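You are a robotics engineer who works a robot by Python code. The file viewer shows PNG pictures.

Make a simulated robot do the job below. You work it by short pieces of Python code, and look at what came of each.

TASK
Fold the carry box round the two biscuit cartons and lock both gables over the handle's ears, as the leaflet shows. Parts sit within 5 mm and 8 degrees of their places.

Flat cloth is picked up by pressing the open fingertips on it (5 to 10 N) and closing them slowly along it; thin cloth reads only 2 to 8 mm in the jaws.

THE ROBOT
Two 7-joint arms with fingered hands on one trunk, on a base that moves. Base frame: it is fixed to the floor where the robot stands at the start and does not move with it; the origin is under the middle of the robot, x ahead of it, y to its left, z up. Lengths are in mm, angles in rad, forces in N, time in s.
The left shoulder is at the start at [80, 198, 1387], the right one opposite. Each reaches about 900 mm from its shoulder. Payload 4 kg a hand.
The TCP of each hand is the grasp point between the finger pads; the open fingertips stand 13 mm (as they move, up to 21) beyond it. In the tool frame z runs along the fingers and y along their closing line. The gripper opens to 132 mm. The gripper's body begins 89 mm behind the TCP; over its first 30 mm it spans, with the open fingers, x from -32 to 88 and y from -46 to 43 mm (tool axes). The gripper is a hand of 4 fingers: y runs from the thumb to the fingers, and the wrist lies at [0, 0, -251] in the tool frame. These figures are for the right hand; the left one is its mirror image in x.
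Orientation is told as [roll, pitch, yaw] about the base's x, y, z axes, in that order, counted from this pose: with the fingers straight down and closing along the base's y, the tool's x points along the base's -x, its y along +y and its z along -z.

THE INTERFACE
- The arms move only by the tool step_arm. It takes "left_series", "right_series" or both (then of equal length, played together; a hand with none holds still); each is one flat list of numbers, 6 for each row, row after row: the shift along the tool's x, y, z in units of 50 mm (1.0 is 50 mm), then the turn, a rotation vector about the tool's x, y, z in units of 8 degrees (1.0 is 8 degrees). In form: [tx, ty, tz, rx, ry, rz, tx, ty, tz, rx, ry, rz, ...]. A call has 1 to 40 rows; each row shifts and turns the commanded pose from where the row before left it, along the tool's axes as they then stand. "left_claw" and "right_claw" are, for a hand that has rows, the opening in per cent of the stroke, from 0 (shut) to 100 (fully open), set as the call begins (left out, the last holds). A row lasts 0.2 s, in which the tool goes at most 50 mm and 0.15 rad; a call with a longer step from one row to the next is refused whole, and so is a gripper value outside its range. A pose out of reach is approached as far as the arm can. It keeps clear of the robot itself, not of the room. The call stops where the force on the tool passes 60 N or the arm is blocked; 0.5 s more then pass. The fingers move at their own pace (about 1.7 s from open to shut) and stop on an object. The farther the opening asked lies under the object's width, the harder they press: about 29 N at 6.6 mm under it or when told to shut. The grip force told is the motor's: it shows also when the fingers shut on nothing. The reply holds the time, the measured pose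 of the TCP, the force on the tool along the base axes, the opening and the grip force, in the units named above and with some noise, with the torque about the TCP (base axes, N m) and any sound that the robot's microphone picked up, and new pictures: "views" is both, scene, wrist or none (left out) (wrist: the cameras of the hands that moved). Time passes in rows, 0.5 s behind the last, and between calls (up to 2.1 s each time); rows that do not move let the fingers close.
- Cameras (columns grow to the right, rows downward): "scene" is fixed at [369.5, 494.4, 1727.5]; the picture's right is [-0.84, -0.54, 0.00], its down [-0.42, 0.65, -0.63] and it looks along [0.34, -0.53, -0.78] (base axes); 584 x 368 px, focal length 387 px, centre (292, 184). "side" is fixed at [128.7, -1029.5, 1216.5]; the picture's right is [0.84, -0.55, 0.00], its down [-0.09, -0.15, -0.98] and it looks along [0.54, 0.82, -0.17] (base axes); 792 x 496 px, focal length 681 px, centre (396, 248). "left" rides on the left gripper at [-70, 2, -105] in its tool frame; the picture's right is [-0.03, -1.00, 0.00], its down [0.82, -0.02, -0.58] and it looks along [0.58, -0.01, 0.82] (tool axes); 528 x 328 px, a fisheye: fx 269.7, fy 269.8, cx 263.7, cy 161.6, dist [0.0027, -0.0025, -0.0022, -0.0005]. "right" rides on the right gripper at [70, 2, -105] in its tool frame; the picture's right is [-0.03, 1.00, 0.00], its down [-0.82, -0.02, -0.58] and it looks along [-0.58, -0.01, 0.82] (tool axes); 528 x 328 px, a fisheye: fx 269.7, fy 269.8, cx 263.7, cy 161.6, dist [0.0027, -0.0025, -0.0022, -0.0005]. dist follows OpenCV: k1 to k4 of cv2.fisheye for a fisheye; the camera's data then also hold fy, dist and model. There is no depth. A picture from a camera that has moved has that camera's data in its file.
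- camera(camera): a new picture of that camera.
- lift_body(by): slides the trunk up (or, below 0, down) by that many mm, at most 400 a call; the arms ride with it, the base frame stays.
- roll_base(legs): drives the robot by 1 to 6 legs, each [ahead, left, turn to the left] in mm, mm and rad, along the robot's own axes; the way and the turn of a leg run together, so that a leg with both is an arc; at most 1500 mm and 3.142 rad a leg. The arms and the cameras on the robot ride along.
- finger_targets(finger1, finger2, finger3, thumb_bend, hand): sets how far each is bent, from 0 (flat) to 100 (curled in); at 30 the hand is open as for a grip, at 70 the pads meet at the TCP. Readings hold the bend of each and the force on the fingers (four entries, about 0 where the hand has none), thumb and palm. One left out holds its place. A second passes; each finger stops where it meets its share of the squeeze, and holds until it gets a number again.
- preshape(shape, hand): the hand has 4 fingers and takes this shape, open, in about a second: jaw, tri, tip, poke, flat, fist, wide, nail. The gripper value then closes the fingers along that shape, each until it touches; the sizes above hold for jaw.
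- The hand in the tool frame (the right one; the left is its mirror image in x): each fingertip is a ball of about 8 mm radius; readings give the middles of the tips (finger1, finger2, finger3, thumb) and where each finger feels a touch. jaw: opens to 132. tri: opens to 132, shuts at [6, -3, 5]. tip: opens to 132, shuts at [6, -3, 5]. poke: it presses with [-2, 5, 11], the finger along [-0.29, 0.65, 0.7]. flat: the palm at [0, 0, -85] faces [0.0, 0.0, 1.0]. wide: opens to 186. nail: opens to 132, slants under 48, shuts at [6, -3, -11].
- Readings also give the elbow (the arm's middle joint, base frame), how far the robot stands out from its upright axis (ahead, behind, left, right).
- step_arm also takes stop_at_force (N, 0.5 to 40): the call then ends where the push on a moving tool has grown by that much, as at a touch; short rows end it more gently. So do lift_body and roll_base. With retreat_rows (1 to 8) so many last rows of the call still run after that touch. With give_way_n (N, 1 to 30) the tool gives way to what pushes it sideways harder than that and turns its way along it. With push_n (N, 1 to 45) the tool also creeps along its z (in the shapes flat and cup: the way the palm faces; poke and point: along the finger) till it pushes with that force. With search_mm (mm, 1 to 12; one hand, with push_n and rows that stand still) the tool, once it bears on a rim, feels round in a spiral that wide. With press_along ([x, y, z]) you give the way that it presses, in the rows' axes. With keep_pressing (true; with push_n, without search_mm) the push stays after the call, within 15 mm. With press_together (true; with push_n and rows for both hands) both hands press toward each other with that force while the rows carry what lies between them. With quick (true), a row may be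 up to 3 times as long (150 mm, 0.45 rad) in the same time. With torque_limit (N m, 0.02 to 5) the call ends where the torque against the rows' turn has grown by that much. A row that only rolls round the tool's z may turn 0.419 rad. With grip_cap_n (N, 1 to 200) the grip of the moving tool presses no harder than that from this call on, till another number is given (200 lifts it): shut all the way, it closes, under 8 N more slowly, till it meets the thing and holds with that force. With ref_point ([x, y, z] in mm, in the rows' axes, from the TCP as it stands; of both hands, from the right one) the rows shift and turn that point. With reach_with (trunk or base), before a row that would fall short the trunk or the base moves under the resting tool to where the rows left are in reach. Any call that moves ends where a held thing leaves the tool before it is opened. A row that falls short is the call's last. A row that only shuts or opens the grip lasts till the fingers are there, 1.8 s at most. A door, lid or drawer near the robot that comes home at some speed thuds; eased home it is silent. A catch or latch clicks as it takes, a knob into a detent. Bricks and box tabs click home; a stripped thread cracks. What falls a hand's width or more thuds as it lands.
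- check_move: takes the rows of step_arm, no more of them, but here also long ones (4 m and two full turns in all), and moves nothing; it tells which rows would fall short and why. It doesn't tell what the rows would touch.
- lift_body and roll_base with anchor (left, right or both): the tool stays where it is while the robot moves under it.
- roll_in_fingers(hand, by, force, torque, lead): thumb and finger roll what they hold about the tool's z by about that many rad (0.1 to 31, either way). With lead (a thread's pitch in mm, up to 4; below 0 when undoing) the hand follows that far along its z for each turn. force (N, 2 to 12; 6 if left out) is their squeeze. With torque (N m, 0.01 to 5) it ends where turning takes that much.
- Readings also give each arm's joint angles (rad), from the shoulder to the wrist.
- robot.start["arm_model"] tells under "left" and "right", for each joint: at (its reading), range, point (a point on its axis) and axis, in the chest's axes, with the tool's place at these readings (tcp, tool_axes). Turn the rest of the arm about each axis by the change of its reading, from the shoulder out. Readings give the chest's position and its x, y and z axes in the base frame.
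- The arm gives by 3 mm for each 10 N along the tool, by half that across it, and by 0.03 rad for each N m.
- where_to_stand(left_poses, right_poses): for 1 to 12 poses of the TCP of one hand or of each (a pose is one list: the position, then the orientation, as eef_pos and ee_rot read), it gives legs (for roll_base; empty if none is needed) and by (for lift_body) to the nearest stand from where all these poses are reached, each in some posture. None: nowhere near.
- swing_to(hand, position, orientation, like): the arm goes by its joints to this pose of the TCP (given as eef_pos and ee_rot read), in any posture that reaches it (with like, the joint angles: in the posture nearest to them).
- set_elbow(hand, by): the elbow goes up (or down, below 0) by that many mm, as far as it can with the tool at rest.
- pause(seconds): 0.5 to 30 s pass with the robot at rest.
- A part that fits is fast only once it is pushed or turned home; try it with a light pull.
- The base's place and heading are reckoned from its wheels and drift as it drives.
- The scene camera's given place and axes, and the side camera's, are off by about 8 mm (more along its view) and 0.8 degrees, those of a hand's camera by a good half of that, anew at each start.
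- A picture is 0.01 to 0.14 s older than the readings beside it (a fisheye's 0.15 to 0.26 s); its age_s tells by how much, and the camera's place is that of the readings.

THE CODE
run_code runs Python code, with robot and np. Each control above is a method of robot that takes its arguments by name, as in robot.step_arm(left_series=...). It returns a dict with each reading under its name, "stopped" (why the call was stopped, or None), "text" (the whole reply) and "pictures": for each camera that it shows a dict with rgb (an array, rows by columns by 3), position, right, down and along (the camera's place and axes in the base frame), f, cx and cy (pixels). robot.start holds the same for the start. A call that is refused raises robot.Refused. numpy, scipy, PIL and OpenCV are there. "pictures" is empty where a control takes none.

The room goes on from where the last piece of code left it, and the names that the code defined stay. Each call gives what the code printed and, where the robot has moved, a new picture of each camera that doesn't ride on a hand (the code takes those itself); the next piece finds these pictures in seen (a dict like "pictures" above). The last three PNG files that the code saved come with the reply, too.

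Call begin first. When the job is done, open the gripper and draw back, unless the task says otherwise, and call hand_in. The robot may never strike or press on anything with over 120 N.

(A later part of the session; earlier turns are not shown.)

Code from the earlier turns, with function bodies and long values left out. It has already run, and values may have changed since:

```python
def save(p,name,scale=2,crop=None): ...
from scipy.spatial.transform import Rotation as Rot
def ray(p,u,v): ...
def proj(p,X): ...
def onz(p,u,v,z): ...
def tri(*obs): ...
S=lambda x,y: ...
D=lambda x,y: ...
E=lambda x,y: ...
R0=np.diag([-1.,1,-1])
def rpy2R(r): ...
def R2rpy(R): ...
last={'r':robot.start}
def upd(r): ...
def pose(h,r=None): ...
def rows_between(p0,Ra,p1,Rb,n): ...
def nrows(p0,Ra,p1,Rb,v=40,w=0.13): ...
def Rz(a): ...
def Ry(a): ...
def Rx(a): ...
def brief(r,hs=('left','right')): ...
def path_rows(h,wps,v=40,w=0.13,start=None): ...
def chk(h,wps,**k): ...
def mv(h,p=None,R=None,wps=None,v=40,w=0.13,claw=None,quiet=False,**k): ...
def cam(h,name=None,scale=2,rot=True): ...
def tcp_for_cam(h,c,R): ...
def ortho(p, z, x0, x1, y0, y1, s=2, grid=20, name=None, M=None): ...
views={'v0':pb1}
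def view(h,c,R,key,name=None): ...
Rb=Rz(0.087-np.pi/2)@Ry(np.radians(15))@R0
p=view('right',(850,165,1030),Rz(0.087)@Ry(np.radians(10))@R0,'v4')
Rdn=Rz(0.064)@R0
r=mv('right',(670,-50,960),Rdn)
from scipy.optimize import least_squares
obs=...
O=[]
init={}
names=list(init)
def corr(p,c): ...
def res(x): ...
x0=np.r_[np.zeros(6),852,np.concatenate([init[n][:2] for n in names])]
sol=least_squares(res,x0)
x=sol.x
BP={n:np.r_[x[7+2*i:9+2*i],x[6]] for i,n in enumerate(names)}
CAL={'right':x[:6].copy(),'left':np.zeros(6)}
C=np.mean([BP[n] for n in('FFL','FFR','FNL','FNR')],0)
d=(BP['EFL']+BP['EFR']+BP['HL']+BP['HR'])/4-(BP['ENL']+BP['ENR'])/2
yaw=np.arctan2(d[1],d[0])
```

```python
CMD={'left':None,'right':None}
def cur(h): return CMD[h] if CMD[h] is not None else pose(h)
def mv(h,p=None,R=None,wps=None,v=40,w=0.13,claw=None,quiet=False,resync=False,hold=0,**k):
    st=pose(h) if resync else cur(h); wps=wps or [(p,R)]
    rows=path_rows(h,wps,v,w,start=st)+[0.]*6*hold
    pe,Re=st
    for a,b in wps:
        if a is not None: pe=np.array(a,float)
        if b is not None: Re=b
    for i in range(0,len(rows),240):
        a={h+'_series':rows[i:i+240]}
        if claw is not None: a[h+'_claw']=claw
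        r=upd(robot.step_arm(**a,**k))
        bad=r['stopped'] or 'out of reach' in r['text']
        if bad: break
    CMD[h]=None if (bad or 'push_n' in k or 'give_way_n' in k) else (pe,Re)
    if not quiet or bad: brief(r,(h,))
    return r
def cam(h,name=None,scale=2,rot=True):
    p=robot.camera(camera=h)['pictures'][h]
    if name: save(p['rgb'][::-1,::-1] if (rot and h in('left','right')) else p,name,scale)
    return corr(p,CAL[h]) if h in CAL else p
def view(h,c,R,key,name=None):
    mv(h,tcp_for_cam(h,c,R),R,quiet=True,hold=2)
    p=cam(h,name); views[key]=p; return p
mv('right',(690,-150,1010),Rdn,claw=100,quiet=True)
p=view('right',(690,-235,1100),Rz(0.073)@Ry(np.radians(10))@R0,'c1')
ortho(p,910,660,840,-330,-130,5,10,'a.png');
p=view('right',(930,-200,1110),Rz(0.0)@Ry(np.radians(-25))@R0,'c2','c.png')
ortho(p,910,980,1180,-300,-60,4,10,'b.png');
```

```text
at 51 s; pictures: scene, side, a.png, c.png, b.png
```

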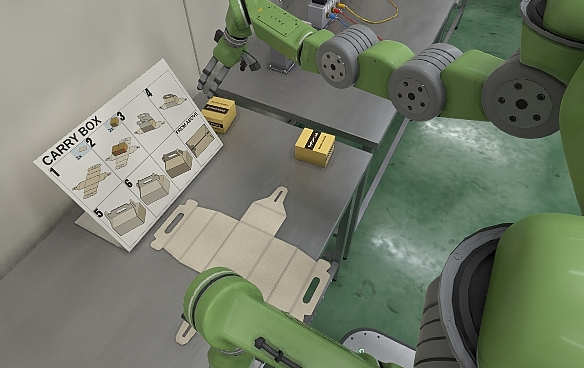

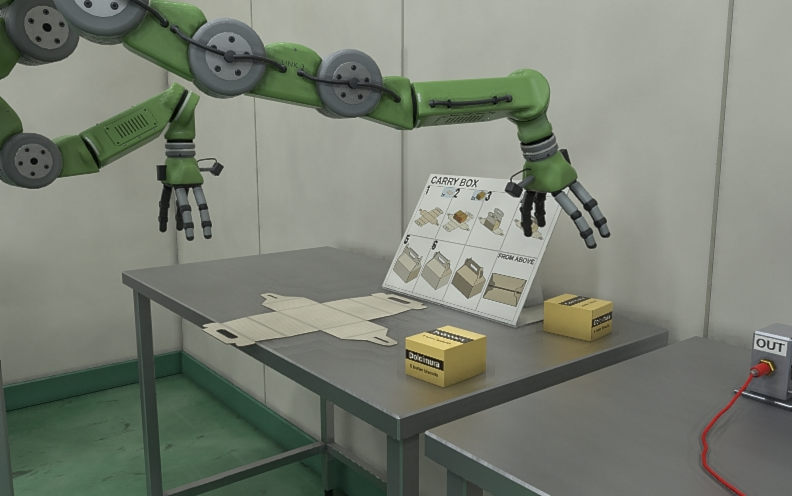

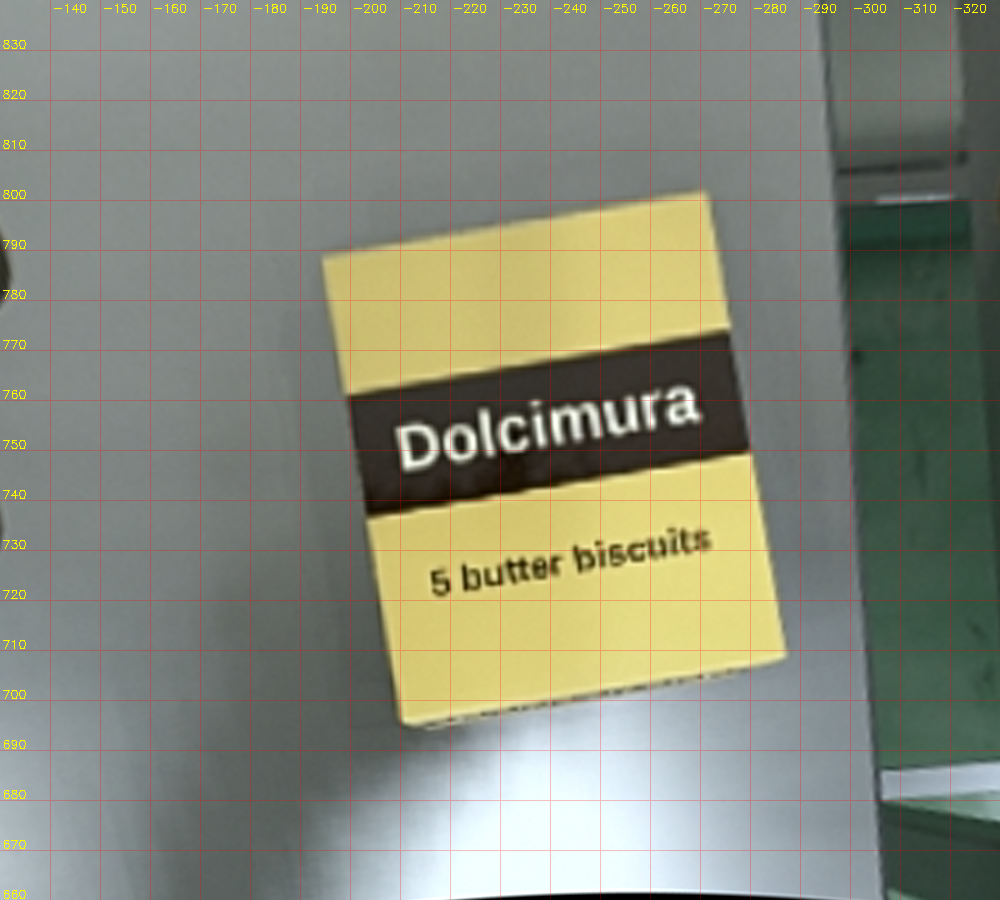

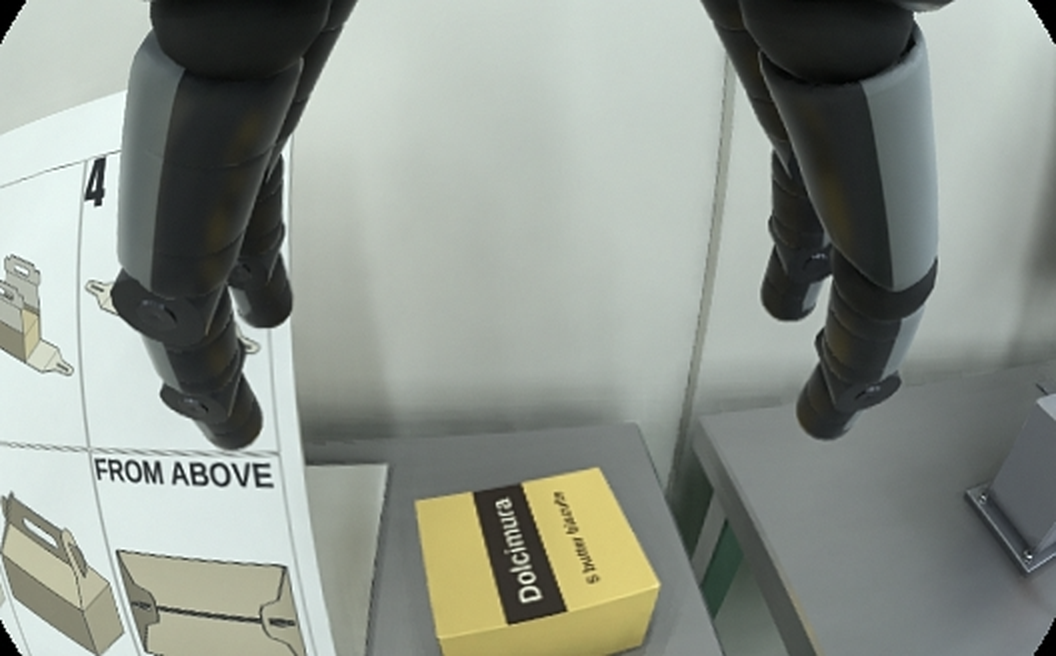

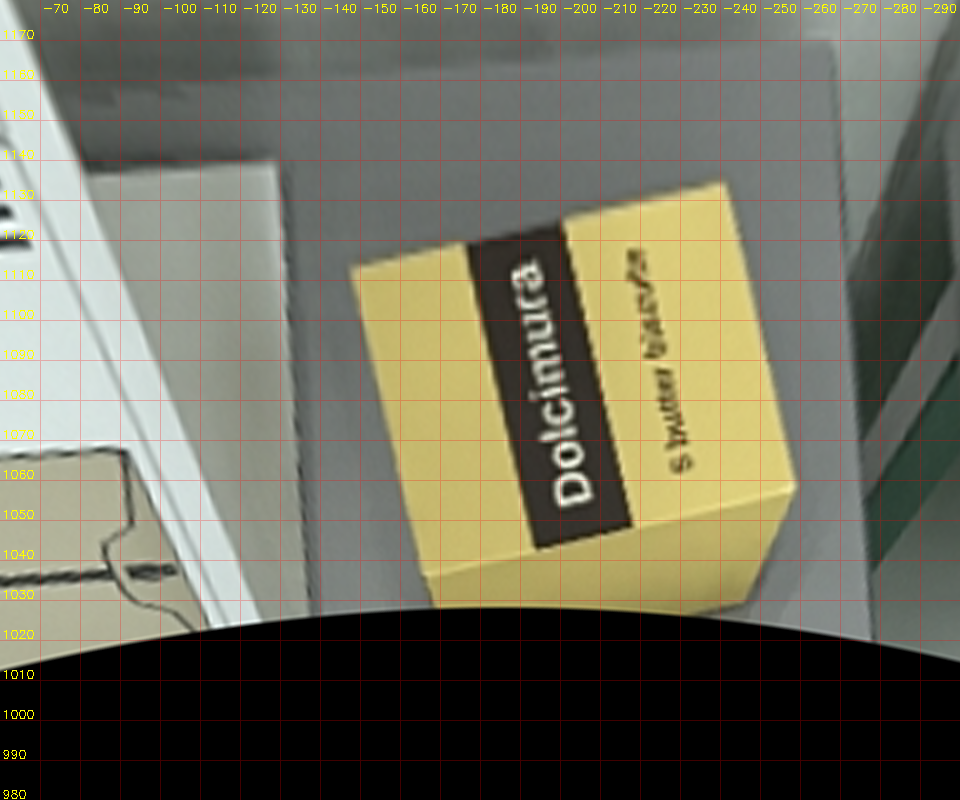

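```python
BOX={'c':np.array([737.2,155.9,850.]),'yaw':0.073}
def B(x,y,z): return BOX['c']+Rz(BOX['yaw'])@np.array([x,y,z],float)
def toB(p): return Rz(-BOX['yaw'])@(np.array(p,float)-BOX['c'])
def BR(R): return Rz(BOX['yaw'])@R
def chk(h,wps,**k):
    t=robot.check_move(**{h+'_series':path_rows(h,wps,v=300,w=0.6,start=cur(h))})['text']; print(t); return t
Rc1=Rz(np.radians(99.6))@R0
Rp=BR(Rz(np.pi/2)@R0)
chk('right',[((748.4,-240.8,1000),Rc1),((748.4,-240.8,885),Rc1),((748.4,-240.8,960),Rc1),(B(0,40.5,110),Rp),(B(0,40.5,37),Rp)])
chk('left',[((680,450,1060),Rdn)])
```

```text
every row is in reach
right fingertips at the last pose, as now bent (base frame): [[662.0, 173.0, 883.0], [660.0, 209.0, 883.0], [808.0, 219.0, 883.0], [810.0, 183.0, 883.0]]
left hand would fall short: row 1 (row 1: the arm would meet the robot's body; short by 164.0 mm and 0.017 rad; another posture of the arm reaches the last pose; with reach_with the robot looks for a place from which the rows are in reach)
left fingertips at the last pose, as now bent (base frame): [[694.0, 525.0, 1055.0], [658.0, 523.0, 1054.0], [668.0, 375.0, 1055.0], [704.0, 378.0, 1055.0]]
at 51 s; pictures: scene, side
```

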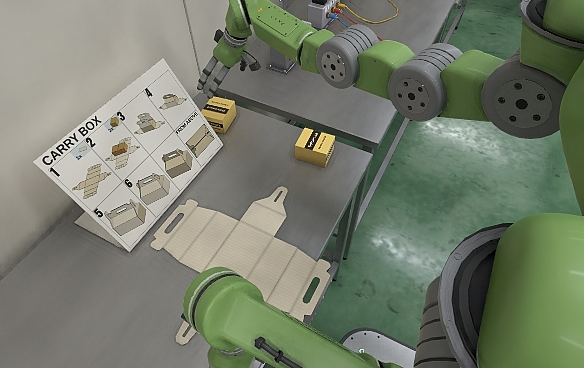

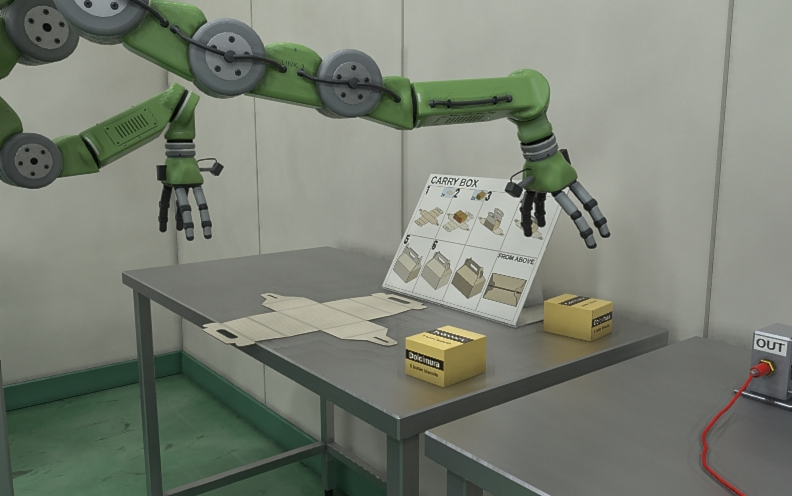

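```python
mv('right',wps=[((748.4,-240.8,1000),Rc1)],claw=95,quiet=True)
mv('right',(748.4,-240.8,885),Rc1,v=20,hold=1)
p=cam('right','a.png')
print(last['r']['left_joint angles'],last['r']['left_elbow'])
```

```text
t=56.1 stopped=None
 right: p=[749.4, -242.2, 907.2] rot=[-0.096, 0.011, 1.739] F=[-8.0, -1.8, 34.3] w=127.3 g=0.1 ff=[0.0, 0.1, 19.9, 0.0, 14.0, 0.0]
  right joints allow a turn about the tool's z of: [4.363, -1.745] | right_touch: [-, -, [-19.5, -79.4, 9.4], [16.8, -78.9, 10.2]]
[0.099, -1.011, 1.487, 1.543, 1.974, 2.721, -2.838] [252.0, 326.9, 1168.2]
at 56 s; pictures: scene, side, a.png
```

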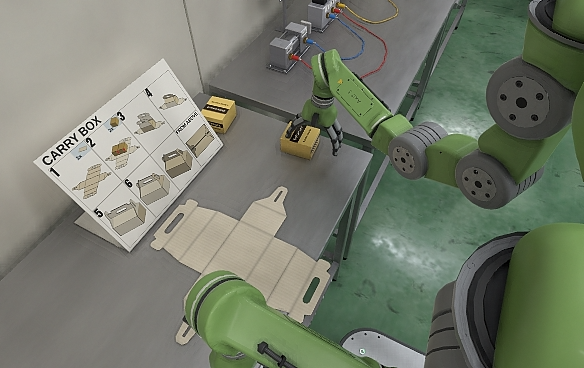

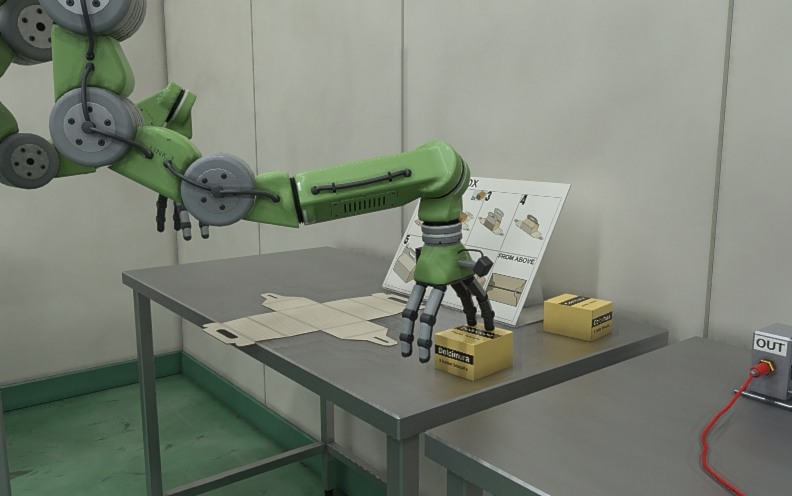

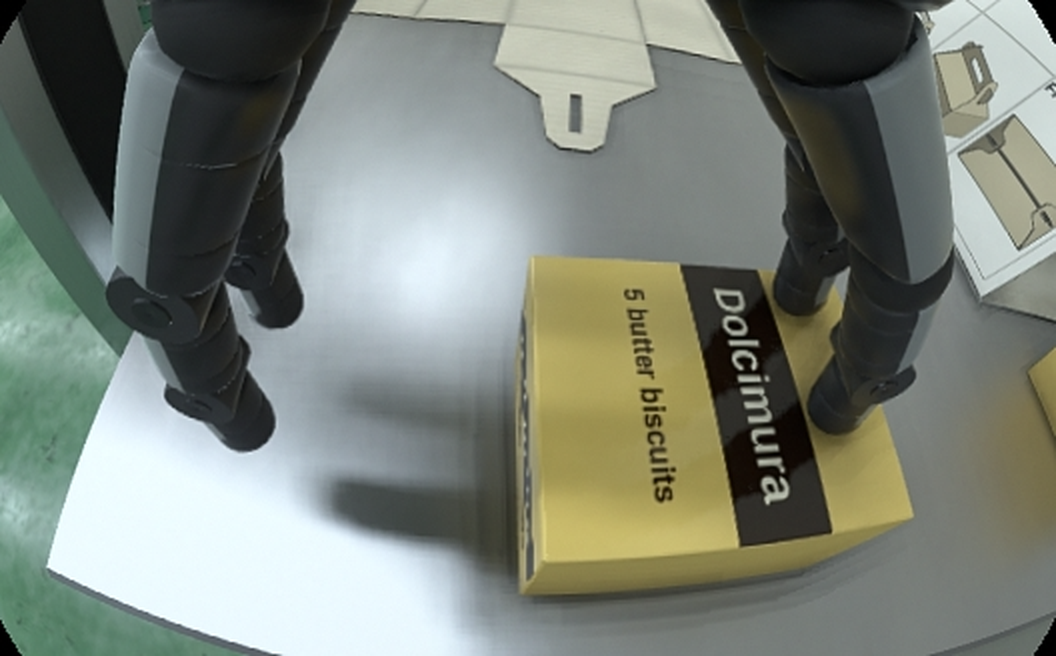

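```python
print(last['r']['text'])
r=mv('right',(748.4,-240.8,920),Rc1,v=10,hold=1); print(r['right_joint angles'],r['right_elbow'],r['chest position'])
r=mv('right',(748.4,-240.8,960),Rc1,v=10,hold=1); print(r['right_joint angles'],r['right_elbow'],r['chest position'])
r=mv('right',(748.4,-240.8,1000),Rc1,v=10,hold=1); print(r['right_joint angles'],r['right_elbow'],r['chest position'])
p=cam('right','a.png')
ortho(p,910,680,880,-330,-130,5,10,'b.png');
```

```text
time_s: 56.1
left_eef_pos: [532.9, 379.3, 1017.6]
left_ee_rot: [-0.001, -0.005, 0.084]
left_wrist_force: [-0.2, 0.1, -0.3]
left_torque: [0.0, 0.01, -0.01]
left_gripper_width: 131.8
left_grasp_force: 0.0
left_shape: jaw
left_bend: [30.0, 30.0, 30.0, 30.0]
left_finger forces: [0.1, 0.0, 0.0, 0.0, 0.0, 0.0]
left_fingertips: [[-17.9, 74.0, 4.9], [18.3, 73.3, 4.3], [17.9, -74.2, 5.7], [-17.9, -73.6, 4.8]]
left_joint angles: [0.099, -1.011, 1.487, 1.543, 1.974, 2.721, -2.838]
left_elbow: [252.0, 326.9, 1168.2]
right_eef_pos: [749.4, -242.2, 907.2]
right_ee_rot: [-0.096, 0.011, 1.739]
right_wrist_force: [-8.0, -1.8, 34.3]
right_torque: [0.59, -2.62, 0.1]
right_gripper_width: 127.3
right_grasp_force: 0.1
right_shape: jaw
right_bend: [32.0, 32.0, 29.0, 31.0]
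right_finger forces: [0.0, 0.1, 19.9, 0.0, 14.0, 0.0]
right_fingertips: [[17.6, 70.2, 6.2], [-18.6, 70.9, 6.6], [-18.1, -75.6, 2.7], [18.7, -74.8, 3.4]]
right_touch: [-, -, [-19.5, -79.4, 9.4], [16.8, -78.9, 10.2]]
right_joint angles: [0.501, -0.037, 0.89, 0.888, 2.503, 2.04, -1.262]
right_elbow: [446.3, -123.7, 1139.3]
right joints allow a turn about the tool's z of: [4.363, -1.745]
trunk travel left (down, up): [-797.0, 43.0]
robot x, y, heading: [221.6, 126.8, 0.086]
stands out: [582.0, 275.0, 308.0, 507.0]
chest position: [214.4, 128.6, 1390.3]
chest axes: [[0.9965, 0.084, 0.0039], [-0.084, 0.9965, -0.0021], [-0.004, 0.0018, 1.0]]
t=57.6 stopped=None
 right: p=[746.7, -240.6, 922.8] rot=[-0.007, -0.002, 1.733] F=[-1.3, -0.9, 3.8] w=122.9 g=0.1 ff=[0.0, 0.1, 3.7, 0.0, 0.0, 0.0]
  right joints allow a turn about the tool's z of: [4.538, -1.745] | right_touch: [-, -, [-17.9, -67.8, 14.8], -]
[0.48, -0.009, 0.951, 0.817, 2.381, 2.183, -1.323] [461.2, -122.6, 1150.9] [222.2, 127.0, 1387.7]
t=59.4 stopped=None
 right: p=[746.8, -241.5, 959.8] rot=[0.003, -0.002, 1.733] F=[0.2, -0.6, 0.6] w=124.4 g=0.0 ff=[0.1, 0.0, 0.1, 0.0, 0.0, 0.0]
  right joints allow a turn about the tool's z of: [4.712, -1.745]
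[0.478, -0.017, 1.059, 0.789, 2.29, 2.316, -1.408] [463.6, -123.1, 1168.5] [223.6, 126.1, 1390.9]
t=60.6 stopped=None
 right: p=[747.4, -242.0, 1000.3] rot=[0.002, -0.002, 1.733] F=[0.0, 0.9, -0.9] w=124.4 g=0.1 ff=[0.1, 0.1, 0.0, 0.0, 0.1, 0.1]
  right joints allow a turn about the tool's z of: [4.712, -1.745]
[0.478, -0.028, 1.183, 0.745, 2.201, 2.443, -1.499] [468.3, -123.5, 1188.7] [223.4, 126.2, 1390.9]
at 61 s; pictures: scene, side, a.png, b.png
```

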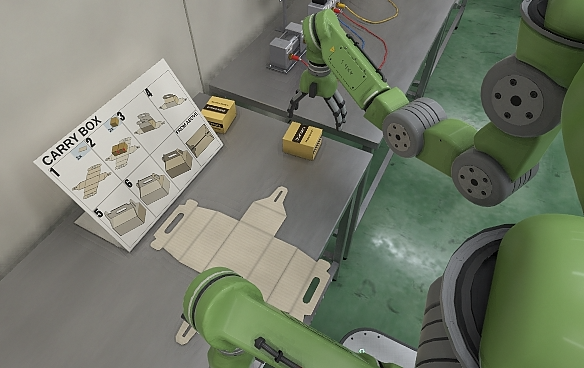

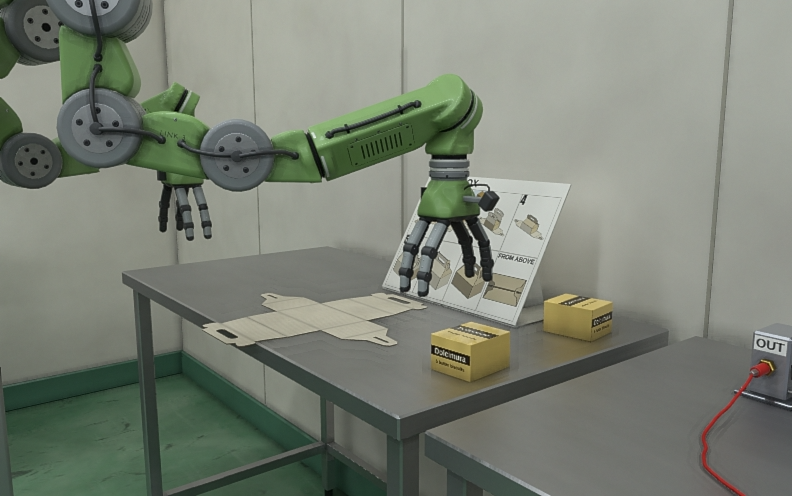

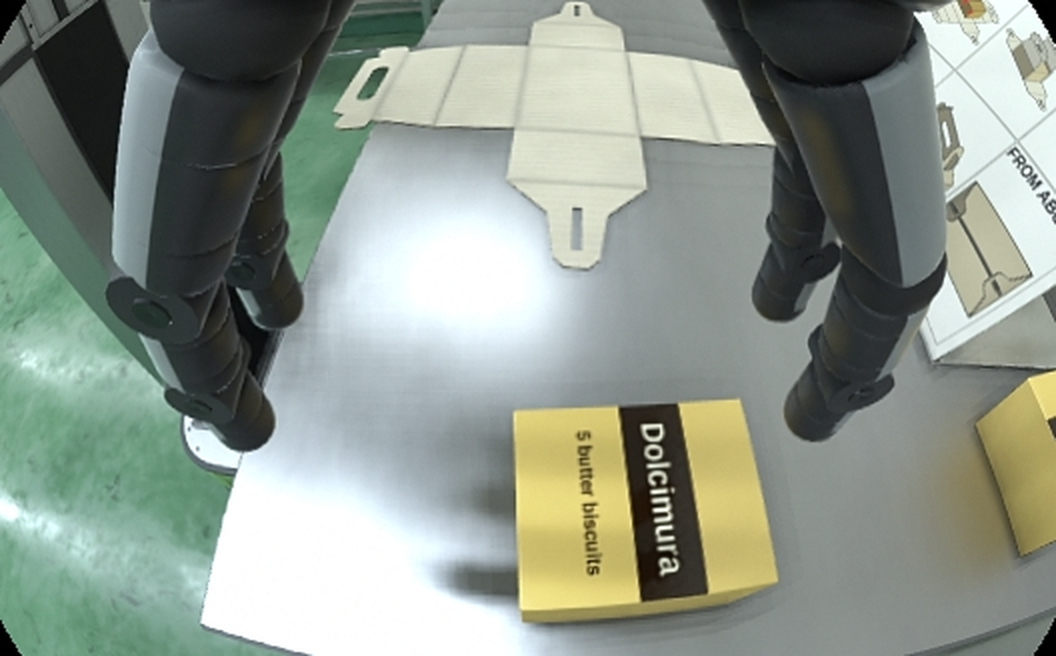

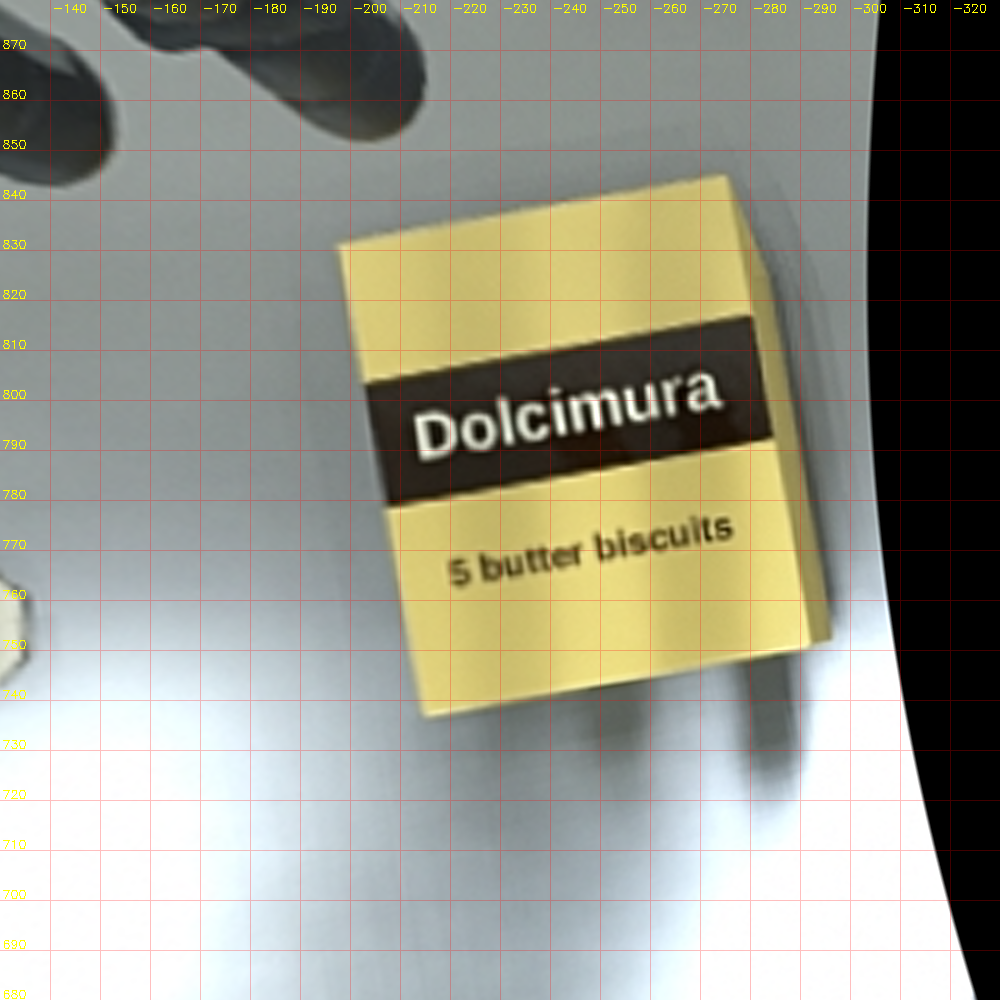

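```python
def jr(h): r=last['r']; print('   q',r[h+'_joint angles'],'elbow',r[h+'_elbow'],'chest',r['chest position'])
Rc1=Rz(np.radians(100.2))@R0
mv('right',(791,-244.9,960),Rc1,v=15,hold=2,claw=100); jr('right')
mv('right',(791,-244.9,930),Rc1,v=10,hold=1); jr('right')
mv('right',(791,-244.9,885),Rc1,v=5,hold=1,stop_at_force=5); jr('right')
p=cam('right','a.png')
```

```text
t=62.0 stopped=None
 right: p=[789.7, -246.4, 960.8] rot=[-0.003, -0.002, 1.742] F=[0.4, 0.0, 0.2] w=131.6 g=0.2 ff=[0.0, 0.0, 0.0, 0.0, 0.1, 0.0]
  right joints allow a turn about the tool's z of: [4.538, -1.745]
   q [0.456, 0.197, 0.899, 0.693, 2.342, 2.241, -1.344] elbow [499.0, -132.4, 1178.1] chest [223.6, 126.1, 1390.9]
t=63.0 stopped=None
 right: p=[790.3, -245.9, 931.0] rot=[-0.001, -0.004, 1.744] F=[0.5, -0.3, -0.1] w=131.6 g=0.1 ff=[0.0, 0.1, 0.1, 0.0, 0.0, 0.1]
  right joints allow a turn about the tool's z of: [4.363, -1.745]
   q [0.456, 0.216, 0.812, 0.702, 2.4, 2.147, -1.288] elbow [503.2, -134.8, 1170.3] chest [224.0, 126.0, 1390.9]
t=65.4 stopped=None
 right: p=[788.9, -245.2, 885.6] rot=[-0.001, -0.002, 1.744] F=[0.3, 0.7, -1.0] w=131.6 g=0.0 ff=[0.1, 0.1, 0.0, 0.1, 0.1, 0.0]
  right joints allow a turn about the tool's z of: [4.189, -1.92]
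   q [0.454, 0.253, 0.681, 0.696, 2.485, 1.993, -1.201] elbow [501.5, -134.6, 1157.1] chest [224.0, 126.0, 1390.9]
at 65 s; pictures: scene, side, a.png
```

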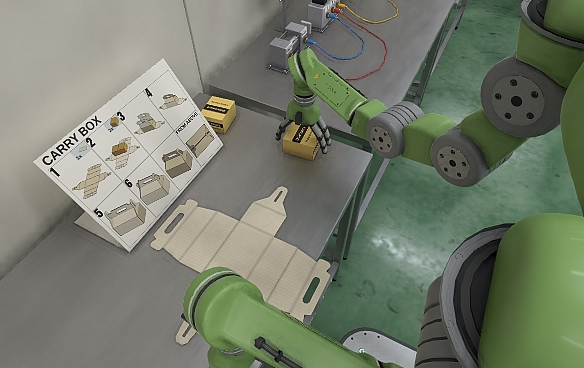

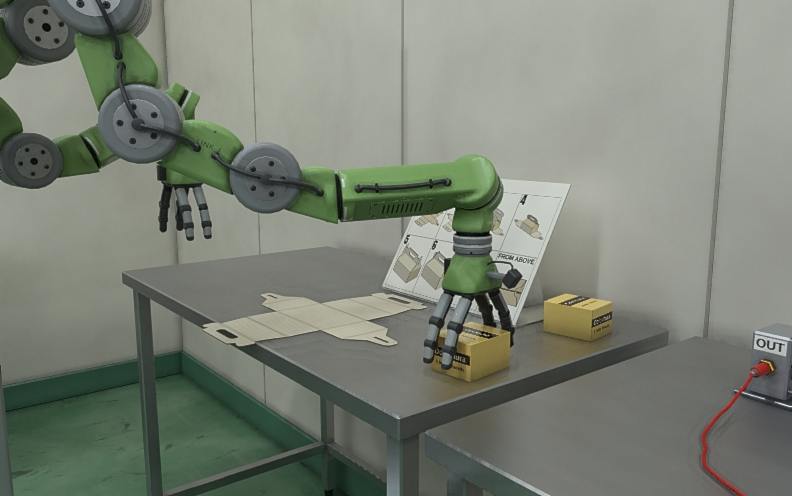

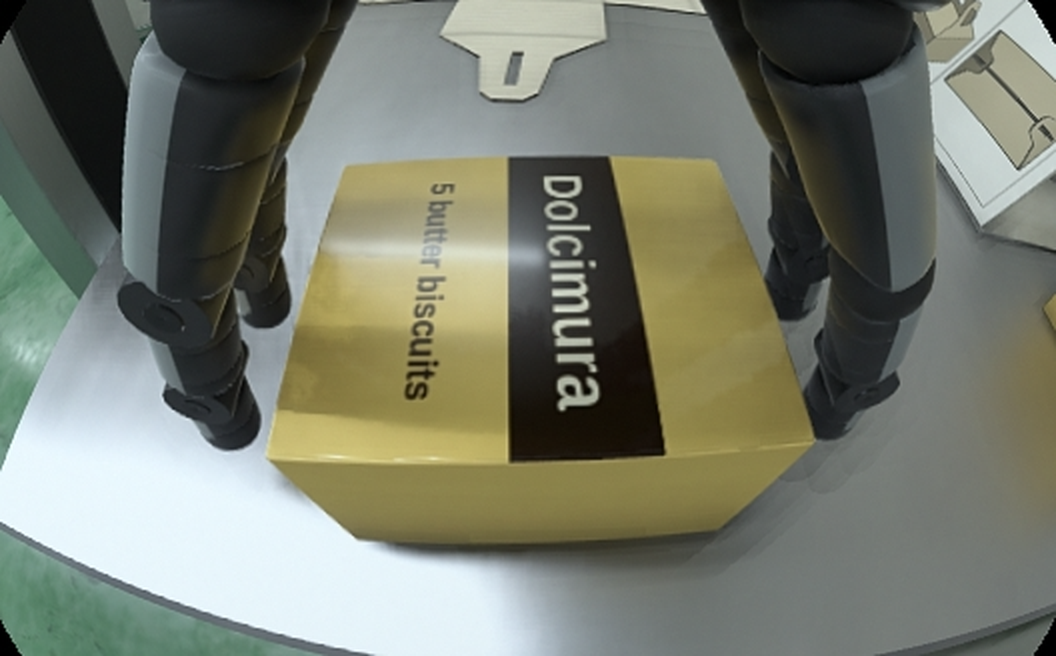

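```python
def grip(h,claw,n=6,quiet=False,**k):
    r=upd(robot.step_arm(**{h+'_series':[0.]*6*n,h+'_claw':claw},**k))
    if not quiet: brief(r,(h,))
    return r
grip('right',60,6,grip_cap_n=14)
mv('right',(791,-244.9,900),Rc1,v=5,hold=3)
mv('right',(791,-244.9,950),Rc1,v=15,hold=3)
p=cam('right','a.png'); pp,RR=pose('right')
ortho(p,910+pp[2]-885.6,700,880,-330,-160,5,10,'b.png');
```

```text
t=67.8 stopped=None
 right: p=[788.8, -245.2, 885.6] rot=[-0.003, -0.002, 1.744] F=[-0.5, -0.9, -1.1] w=90.8 g=14.1 ff=[11.2, 11.7, 12.6, 0.0, 10.4, 0.0]
  right joints allow a turn about the tool's z of: [4.189, -1.92] | right_touch: [[17.5, 46.0, 6.7], [-18.3, 46.5, 6.1], [-17.8, -48.7, 5.7], [18.8, -48.9, 5.6]]
t=69.1 stopped=None
 right: p=[789.0, -246.6, 899.1] rot=[-0.001, -0.002, 1.744] F=[0.1, -0.3, -1.6] w=90.8 g=14.5 ff=[11.2, 11.6, 12.6, 0.0, 10.3, 0.0]
  right joints allow a turn about the tool's z of: [4.363, -1.92] | right_touch: [[18.3, 46.5, 5.2], [-19.2, 46.9, 5.8], [-18.5, -49.1, 5.0], [19.1, -49.0, 4.8]]
t=70.8 stopped=None
 right: p=[789.9, -246.0, 951.3] rot=[-0.001, -0.002, 1.744] F=[0.8, 1.4, -0.3] w=90.8 g=14.0 ff=[11.1, 11.7, 12.6, 0.1, 10.4, 0.0]
  right joints allow a turn about the tool's z of: [4.538, -1.745] | right_touch: [[18.1, 45.6, 5.9], [-19.1, 45.3, 5.9], [-18.2, -49.1, 4.5], [18.6, -49.2, 4.8]]
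at 71 s; pictures: scene, side, a.png, b.png
```

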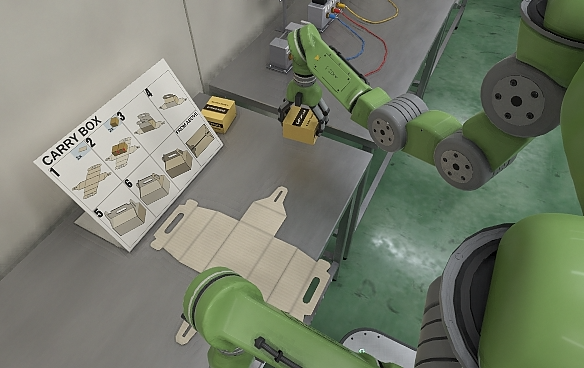

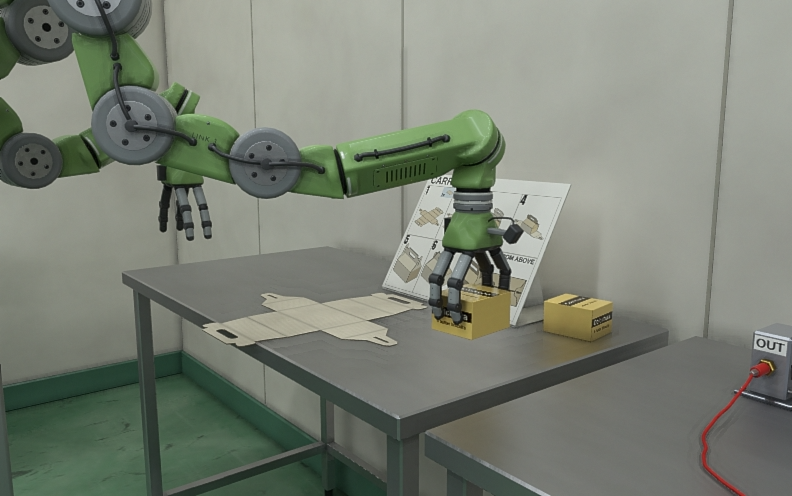

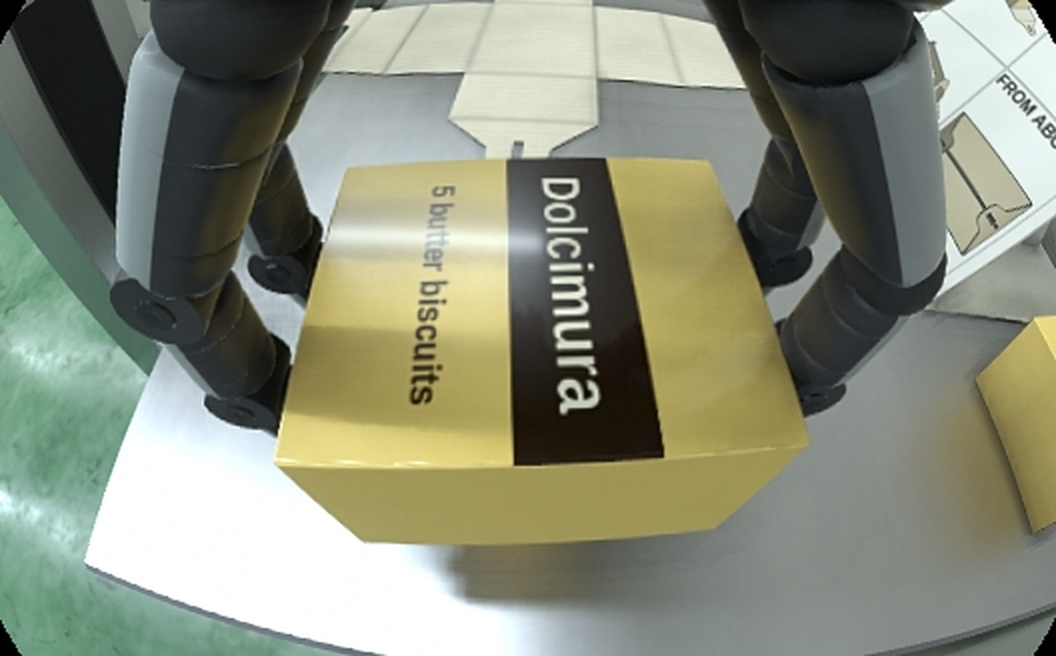

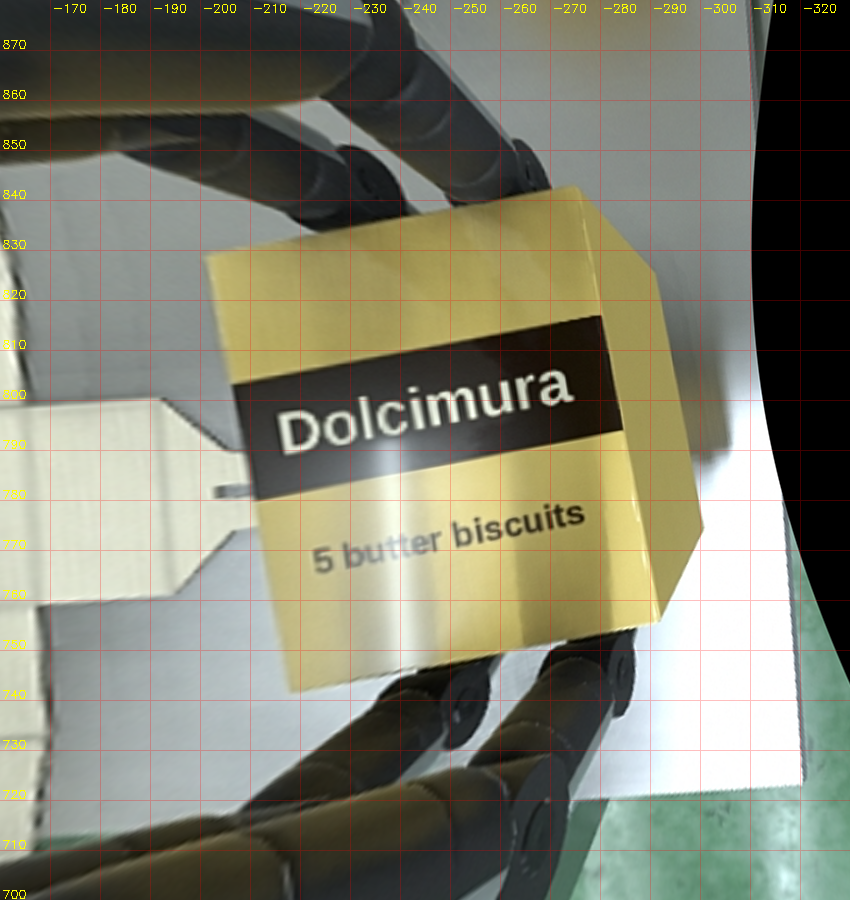

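```python
mv('right',B(-1.5,39.5,100),Rp,v=25,hold=2); jr('right')
mv('right',B(-1.5,39.5,55),Rp,v=8,hold=2); jr('right')
print(toB(pose('right')[0]))
p=cam('right','a.png')
```

```text
t=75.4 stopped=None
 right: p=[732.4, 196.9, 950.1] rot=[0.0, -0.001, 1.637] F=[0.3, 0.9, -1.5] w=90.7 g=14.0 ff=[11.0, 11.7, 12.5, 0.0, 10.3, 0.0]
  right joints allow a turn about the tool's z of: [3.491, -2.793] | right_touch: [[18.6, 45.8, 6.7], [-19.4, 45.5, 6.1], [-17.8, -48.1, 4.4], [19.1, -49.0, 5.0]]
   q [-0.475, 0.171, 0.759, 0.92, 2.271, 2.344, -0.38] elbow [473.1, 34.5, 1154.0] chest [223.5, 128.5, 1389.8]
t=77.7 stopped=None
 right: p=[732.9, 194.6, 904.4] rot=[0.002, 0.0, 1.64] F=[-0.8, 0.3, -1.3] w=90.2 g=13.6 ff=[11.2, 11.7, 12.6, 0.1, 10.5, 0.0]
  right joints allow a turn about the tool's z of: [3.316, -2.793] | right_touch: [[17.9, 46.5, 6.1], [-19.2, 46.6, 6.4], [-18.2, -48.5, 5.5], [18.9, -48.5, 4.7]]
   q [-0.471, 0.201, 0.627, 0.923, 2.377, 2.182, -0.279] elbow [471.9, 30.8, 1137.8] chest [223.5, 128.5, 1389.8]
[-1.5 38.9 54.4]
at 78 s; pictures: scene, side, a.png
```

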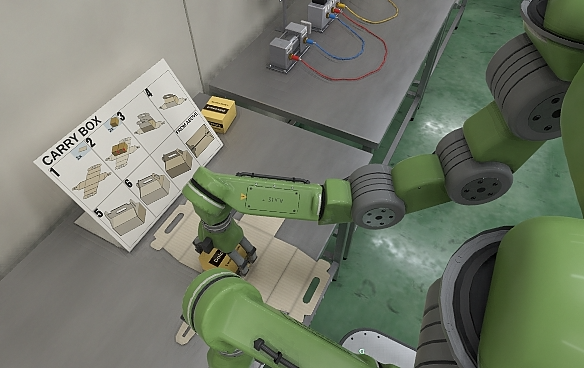

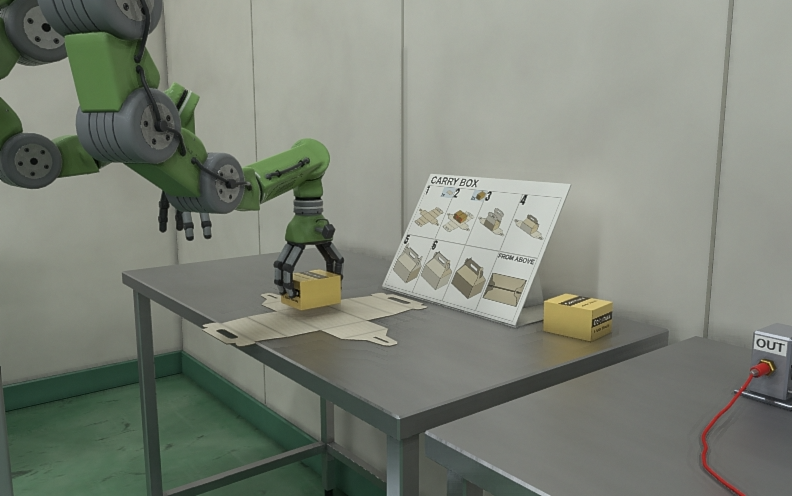

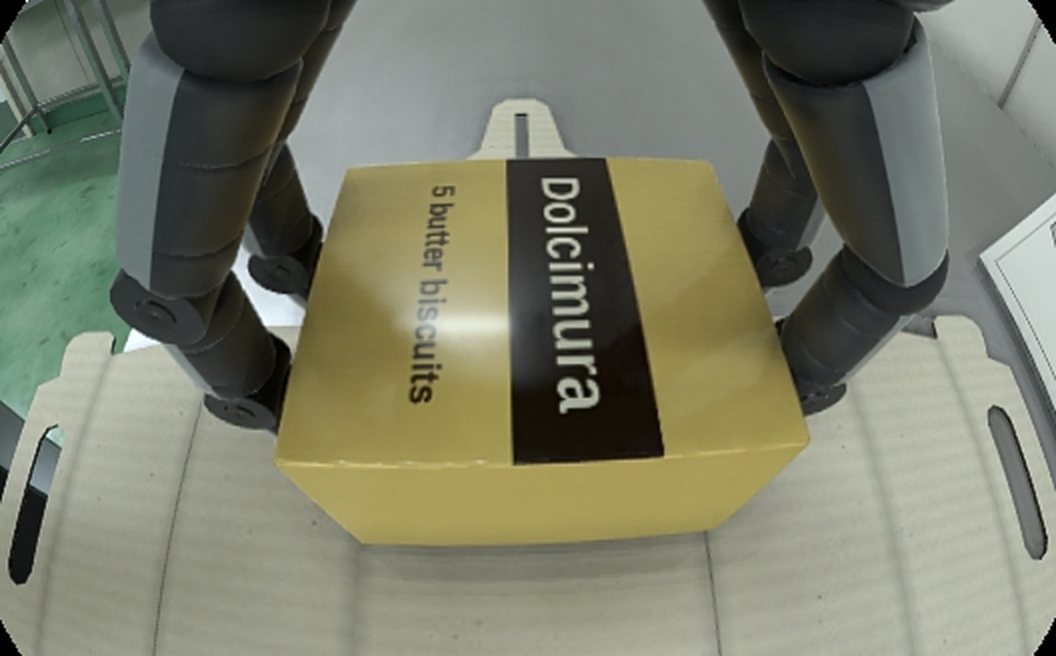

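```python
r=mv('right',B(-1.5,39.5,30),Rp,v=2,stop_at_force=4)
print(toB(pose('right')[0]))
p=cam('right','a.png')
def bortho(p,z,x0,x1,y0,y1,s=4,grid=10,name=None): return ortho(p,850+z,x0,x1,y0,y1,s,grid,name,M=(BOX['c'],BOX['yaw']))
bortho(p,2,-130,130,-60,100,4,10,'b.png');
```

```text
t=80.8 stopped=stopped in row 13 (right hand): the force on the tool changed by as much as was asked; the commanded pose now lies on the row's line, as far along as the tool got
 right: p=[733.0, 194.2, 887.8] rot=[0.002, 0.0, 1.639] F=[-0.8, -1.1, 0.0] w=90.2 g=14.3 ff=[11.4, 11.9, 12.7, 0.1, 10.7, 0.0]
  right joints allow a turn about the tool's z of: [3.316, -2.793] | stopped in row 13 (right hand): the force on the tool changed by as much as was asked; the commanded pose now lies on the row's line, as far along as the tool got | right_touch: [[18.1, 46.4, 6.6], [-18.8, 46.4, 5.7], [-17.7, -49.1, 5.1], [19.3, -48.3, 5.5]]
[-1.4 38.5 37.8]
at 81 s; pictures: scene, side, a.png, b.png
```

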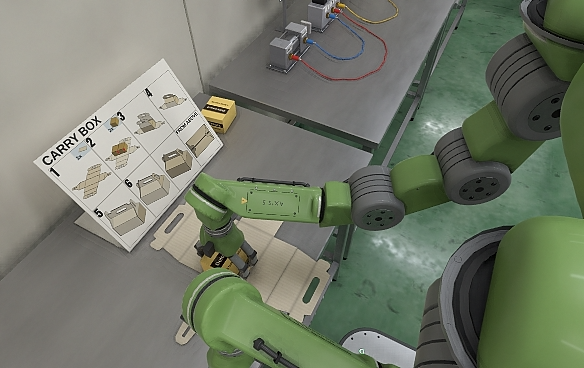

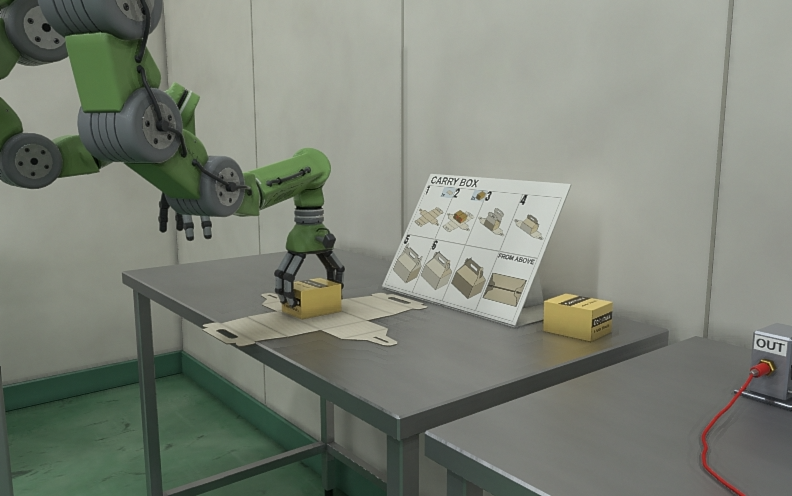

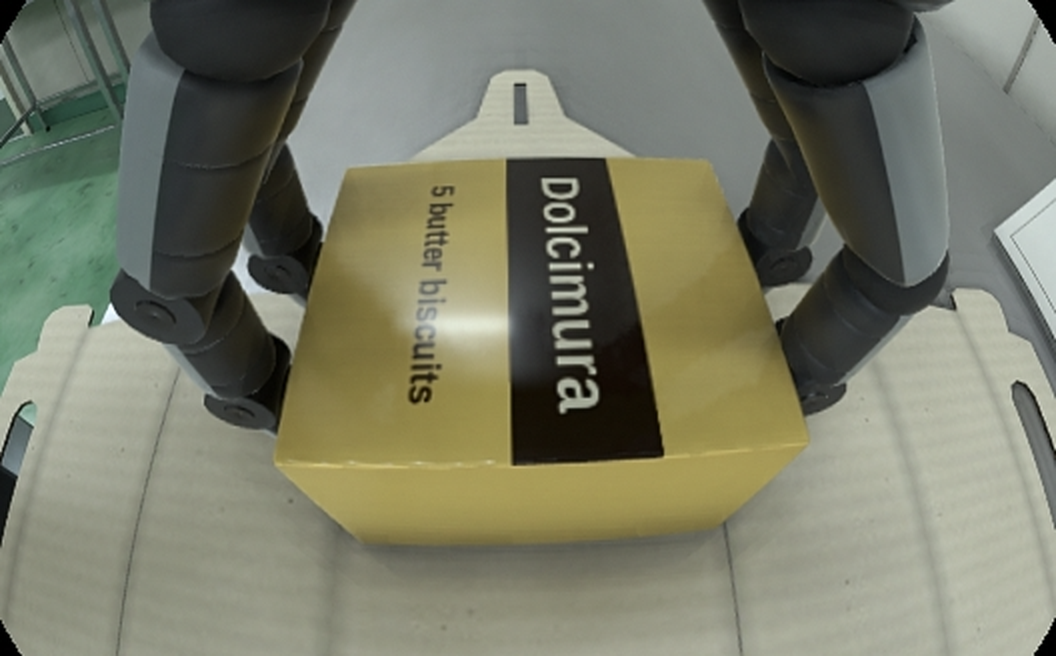

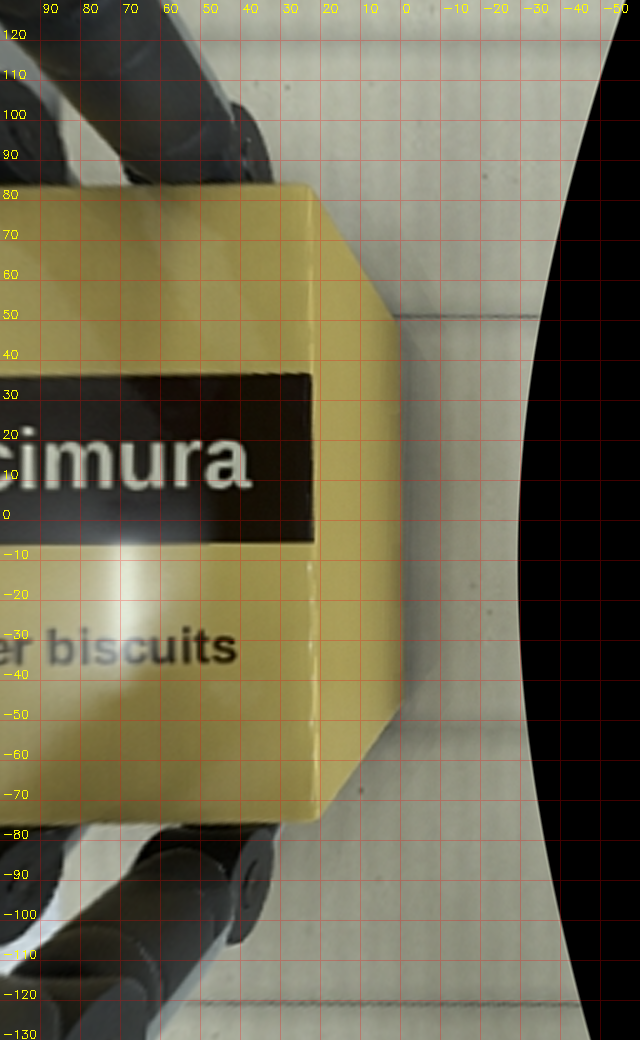

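```python
mv('right',wps=[(B(-1.4,38.5,41),Rp),(B(-2.8,39.8,41),Rp)],v=2,hold=1,quiet=True)
r=mv('right',B(-2.8,39.8,36),Rp,v=1,stop_at_force=4); print(toB(pose('right')[0]))
grip('right',95,5)
mv('right',B(-2.8,39.8,100),Rp,v=8,hold=1,resync=False)
p=view('right',B(0,-60,230),BR(Rz(np.pi/2)@Ry(np.radians(10))@R0),'k1','a.png')
bortho(p,2,-130,130,-100,100,4,10,'b.png');
bortho(p,60,-80,80,-40,120,4,10,'c.png');
```

```text
t=83.6 stopped=stopped in row 5 (right hand): the force on the tool changed by as much as was asked; the commanded pose now lies on the row's line, as far along as the tool got
 right: p=[730.9, 195.5, 887.6] rot=[0.001, -0.002, 1.649] F=[0.2, 0.1, -0.3] w=90.2 g=13.4 ff=[11.4, 12.0, 12.7, 0.0, 10.6, 0.0]
  right joints allow a turn about the tool's z of: [3.316, -2.793] | stopped in row 5 (right hand): the force on the tool changed by as much as was asked; the commanded pose now lies on the row's line, as far along as the tool got | right_touch: [[17.9, 46.0, 5.8], [-18.7, 45.8, 5.5], [-18.2, -49.4, 4.6], [19.7, -48.9, 5.0]]
[-3.4 40.  37.6]
t=86.0 stopped=None
 right: p=[731.0, 195.6, 887.7] rot=[0.003, 0.0, 1.649] F=[0.0, -1.1, 1.1] w=126.3 g=0.1 ff=[0.0, 0.1, 0.0, 0.0, 0.0, 0.0]
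  right joints allow a turn about the tool's z of: [3.316, -2.793]
t=87.9 stopped=None
 right: p=[731.9, 195.5, 949.8] rot=[0.0, 0.001, 1.64] F=[0.2, 0.2, 0.3] w=126.3 g=0.2 ff=[0.0, 0.0, 0.0, 0.1, 0.2, 0.0]
  right joints allow a turn about the tool's z of: [3.491, -2.793]
at 89 s; pictures: scene, side, a.png, b.png, c.png
```

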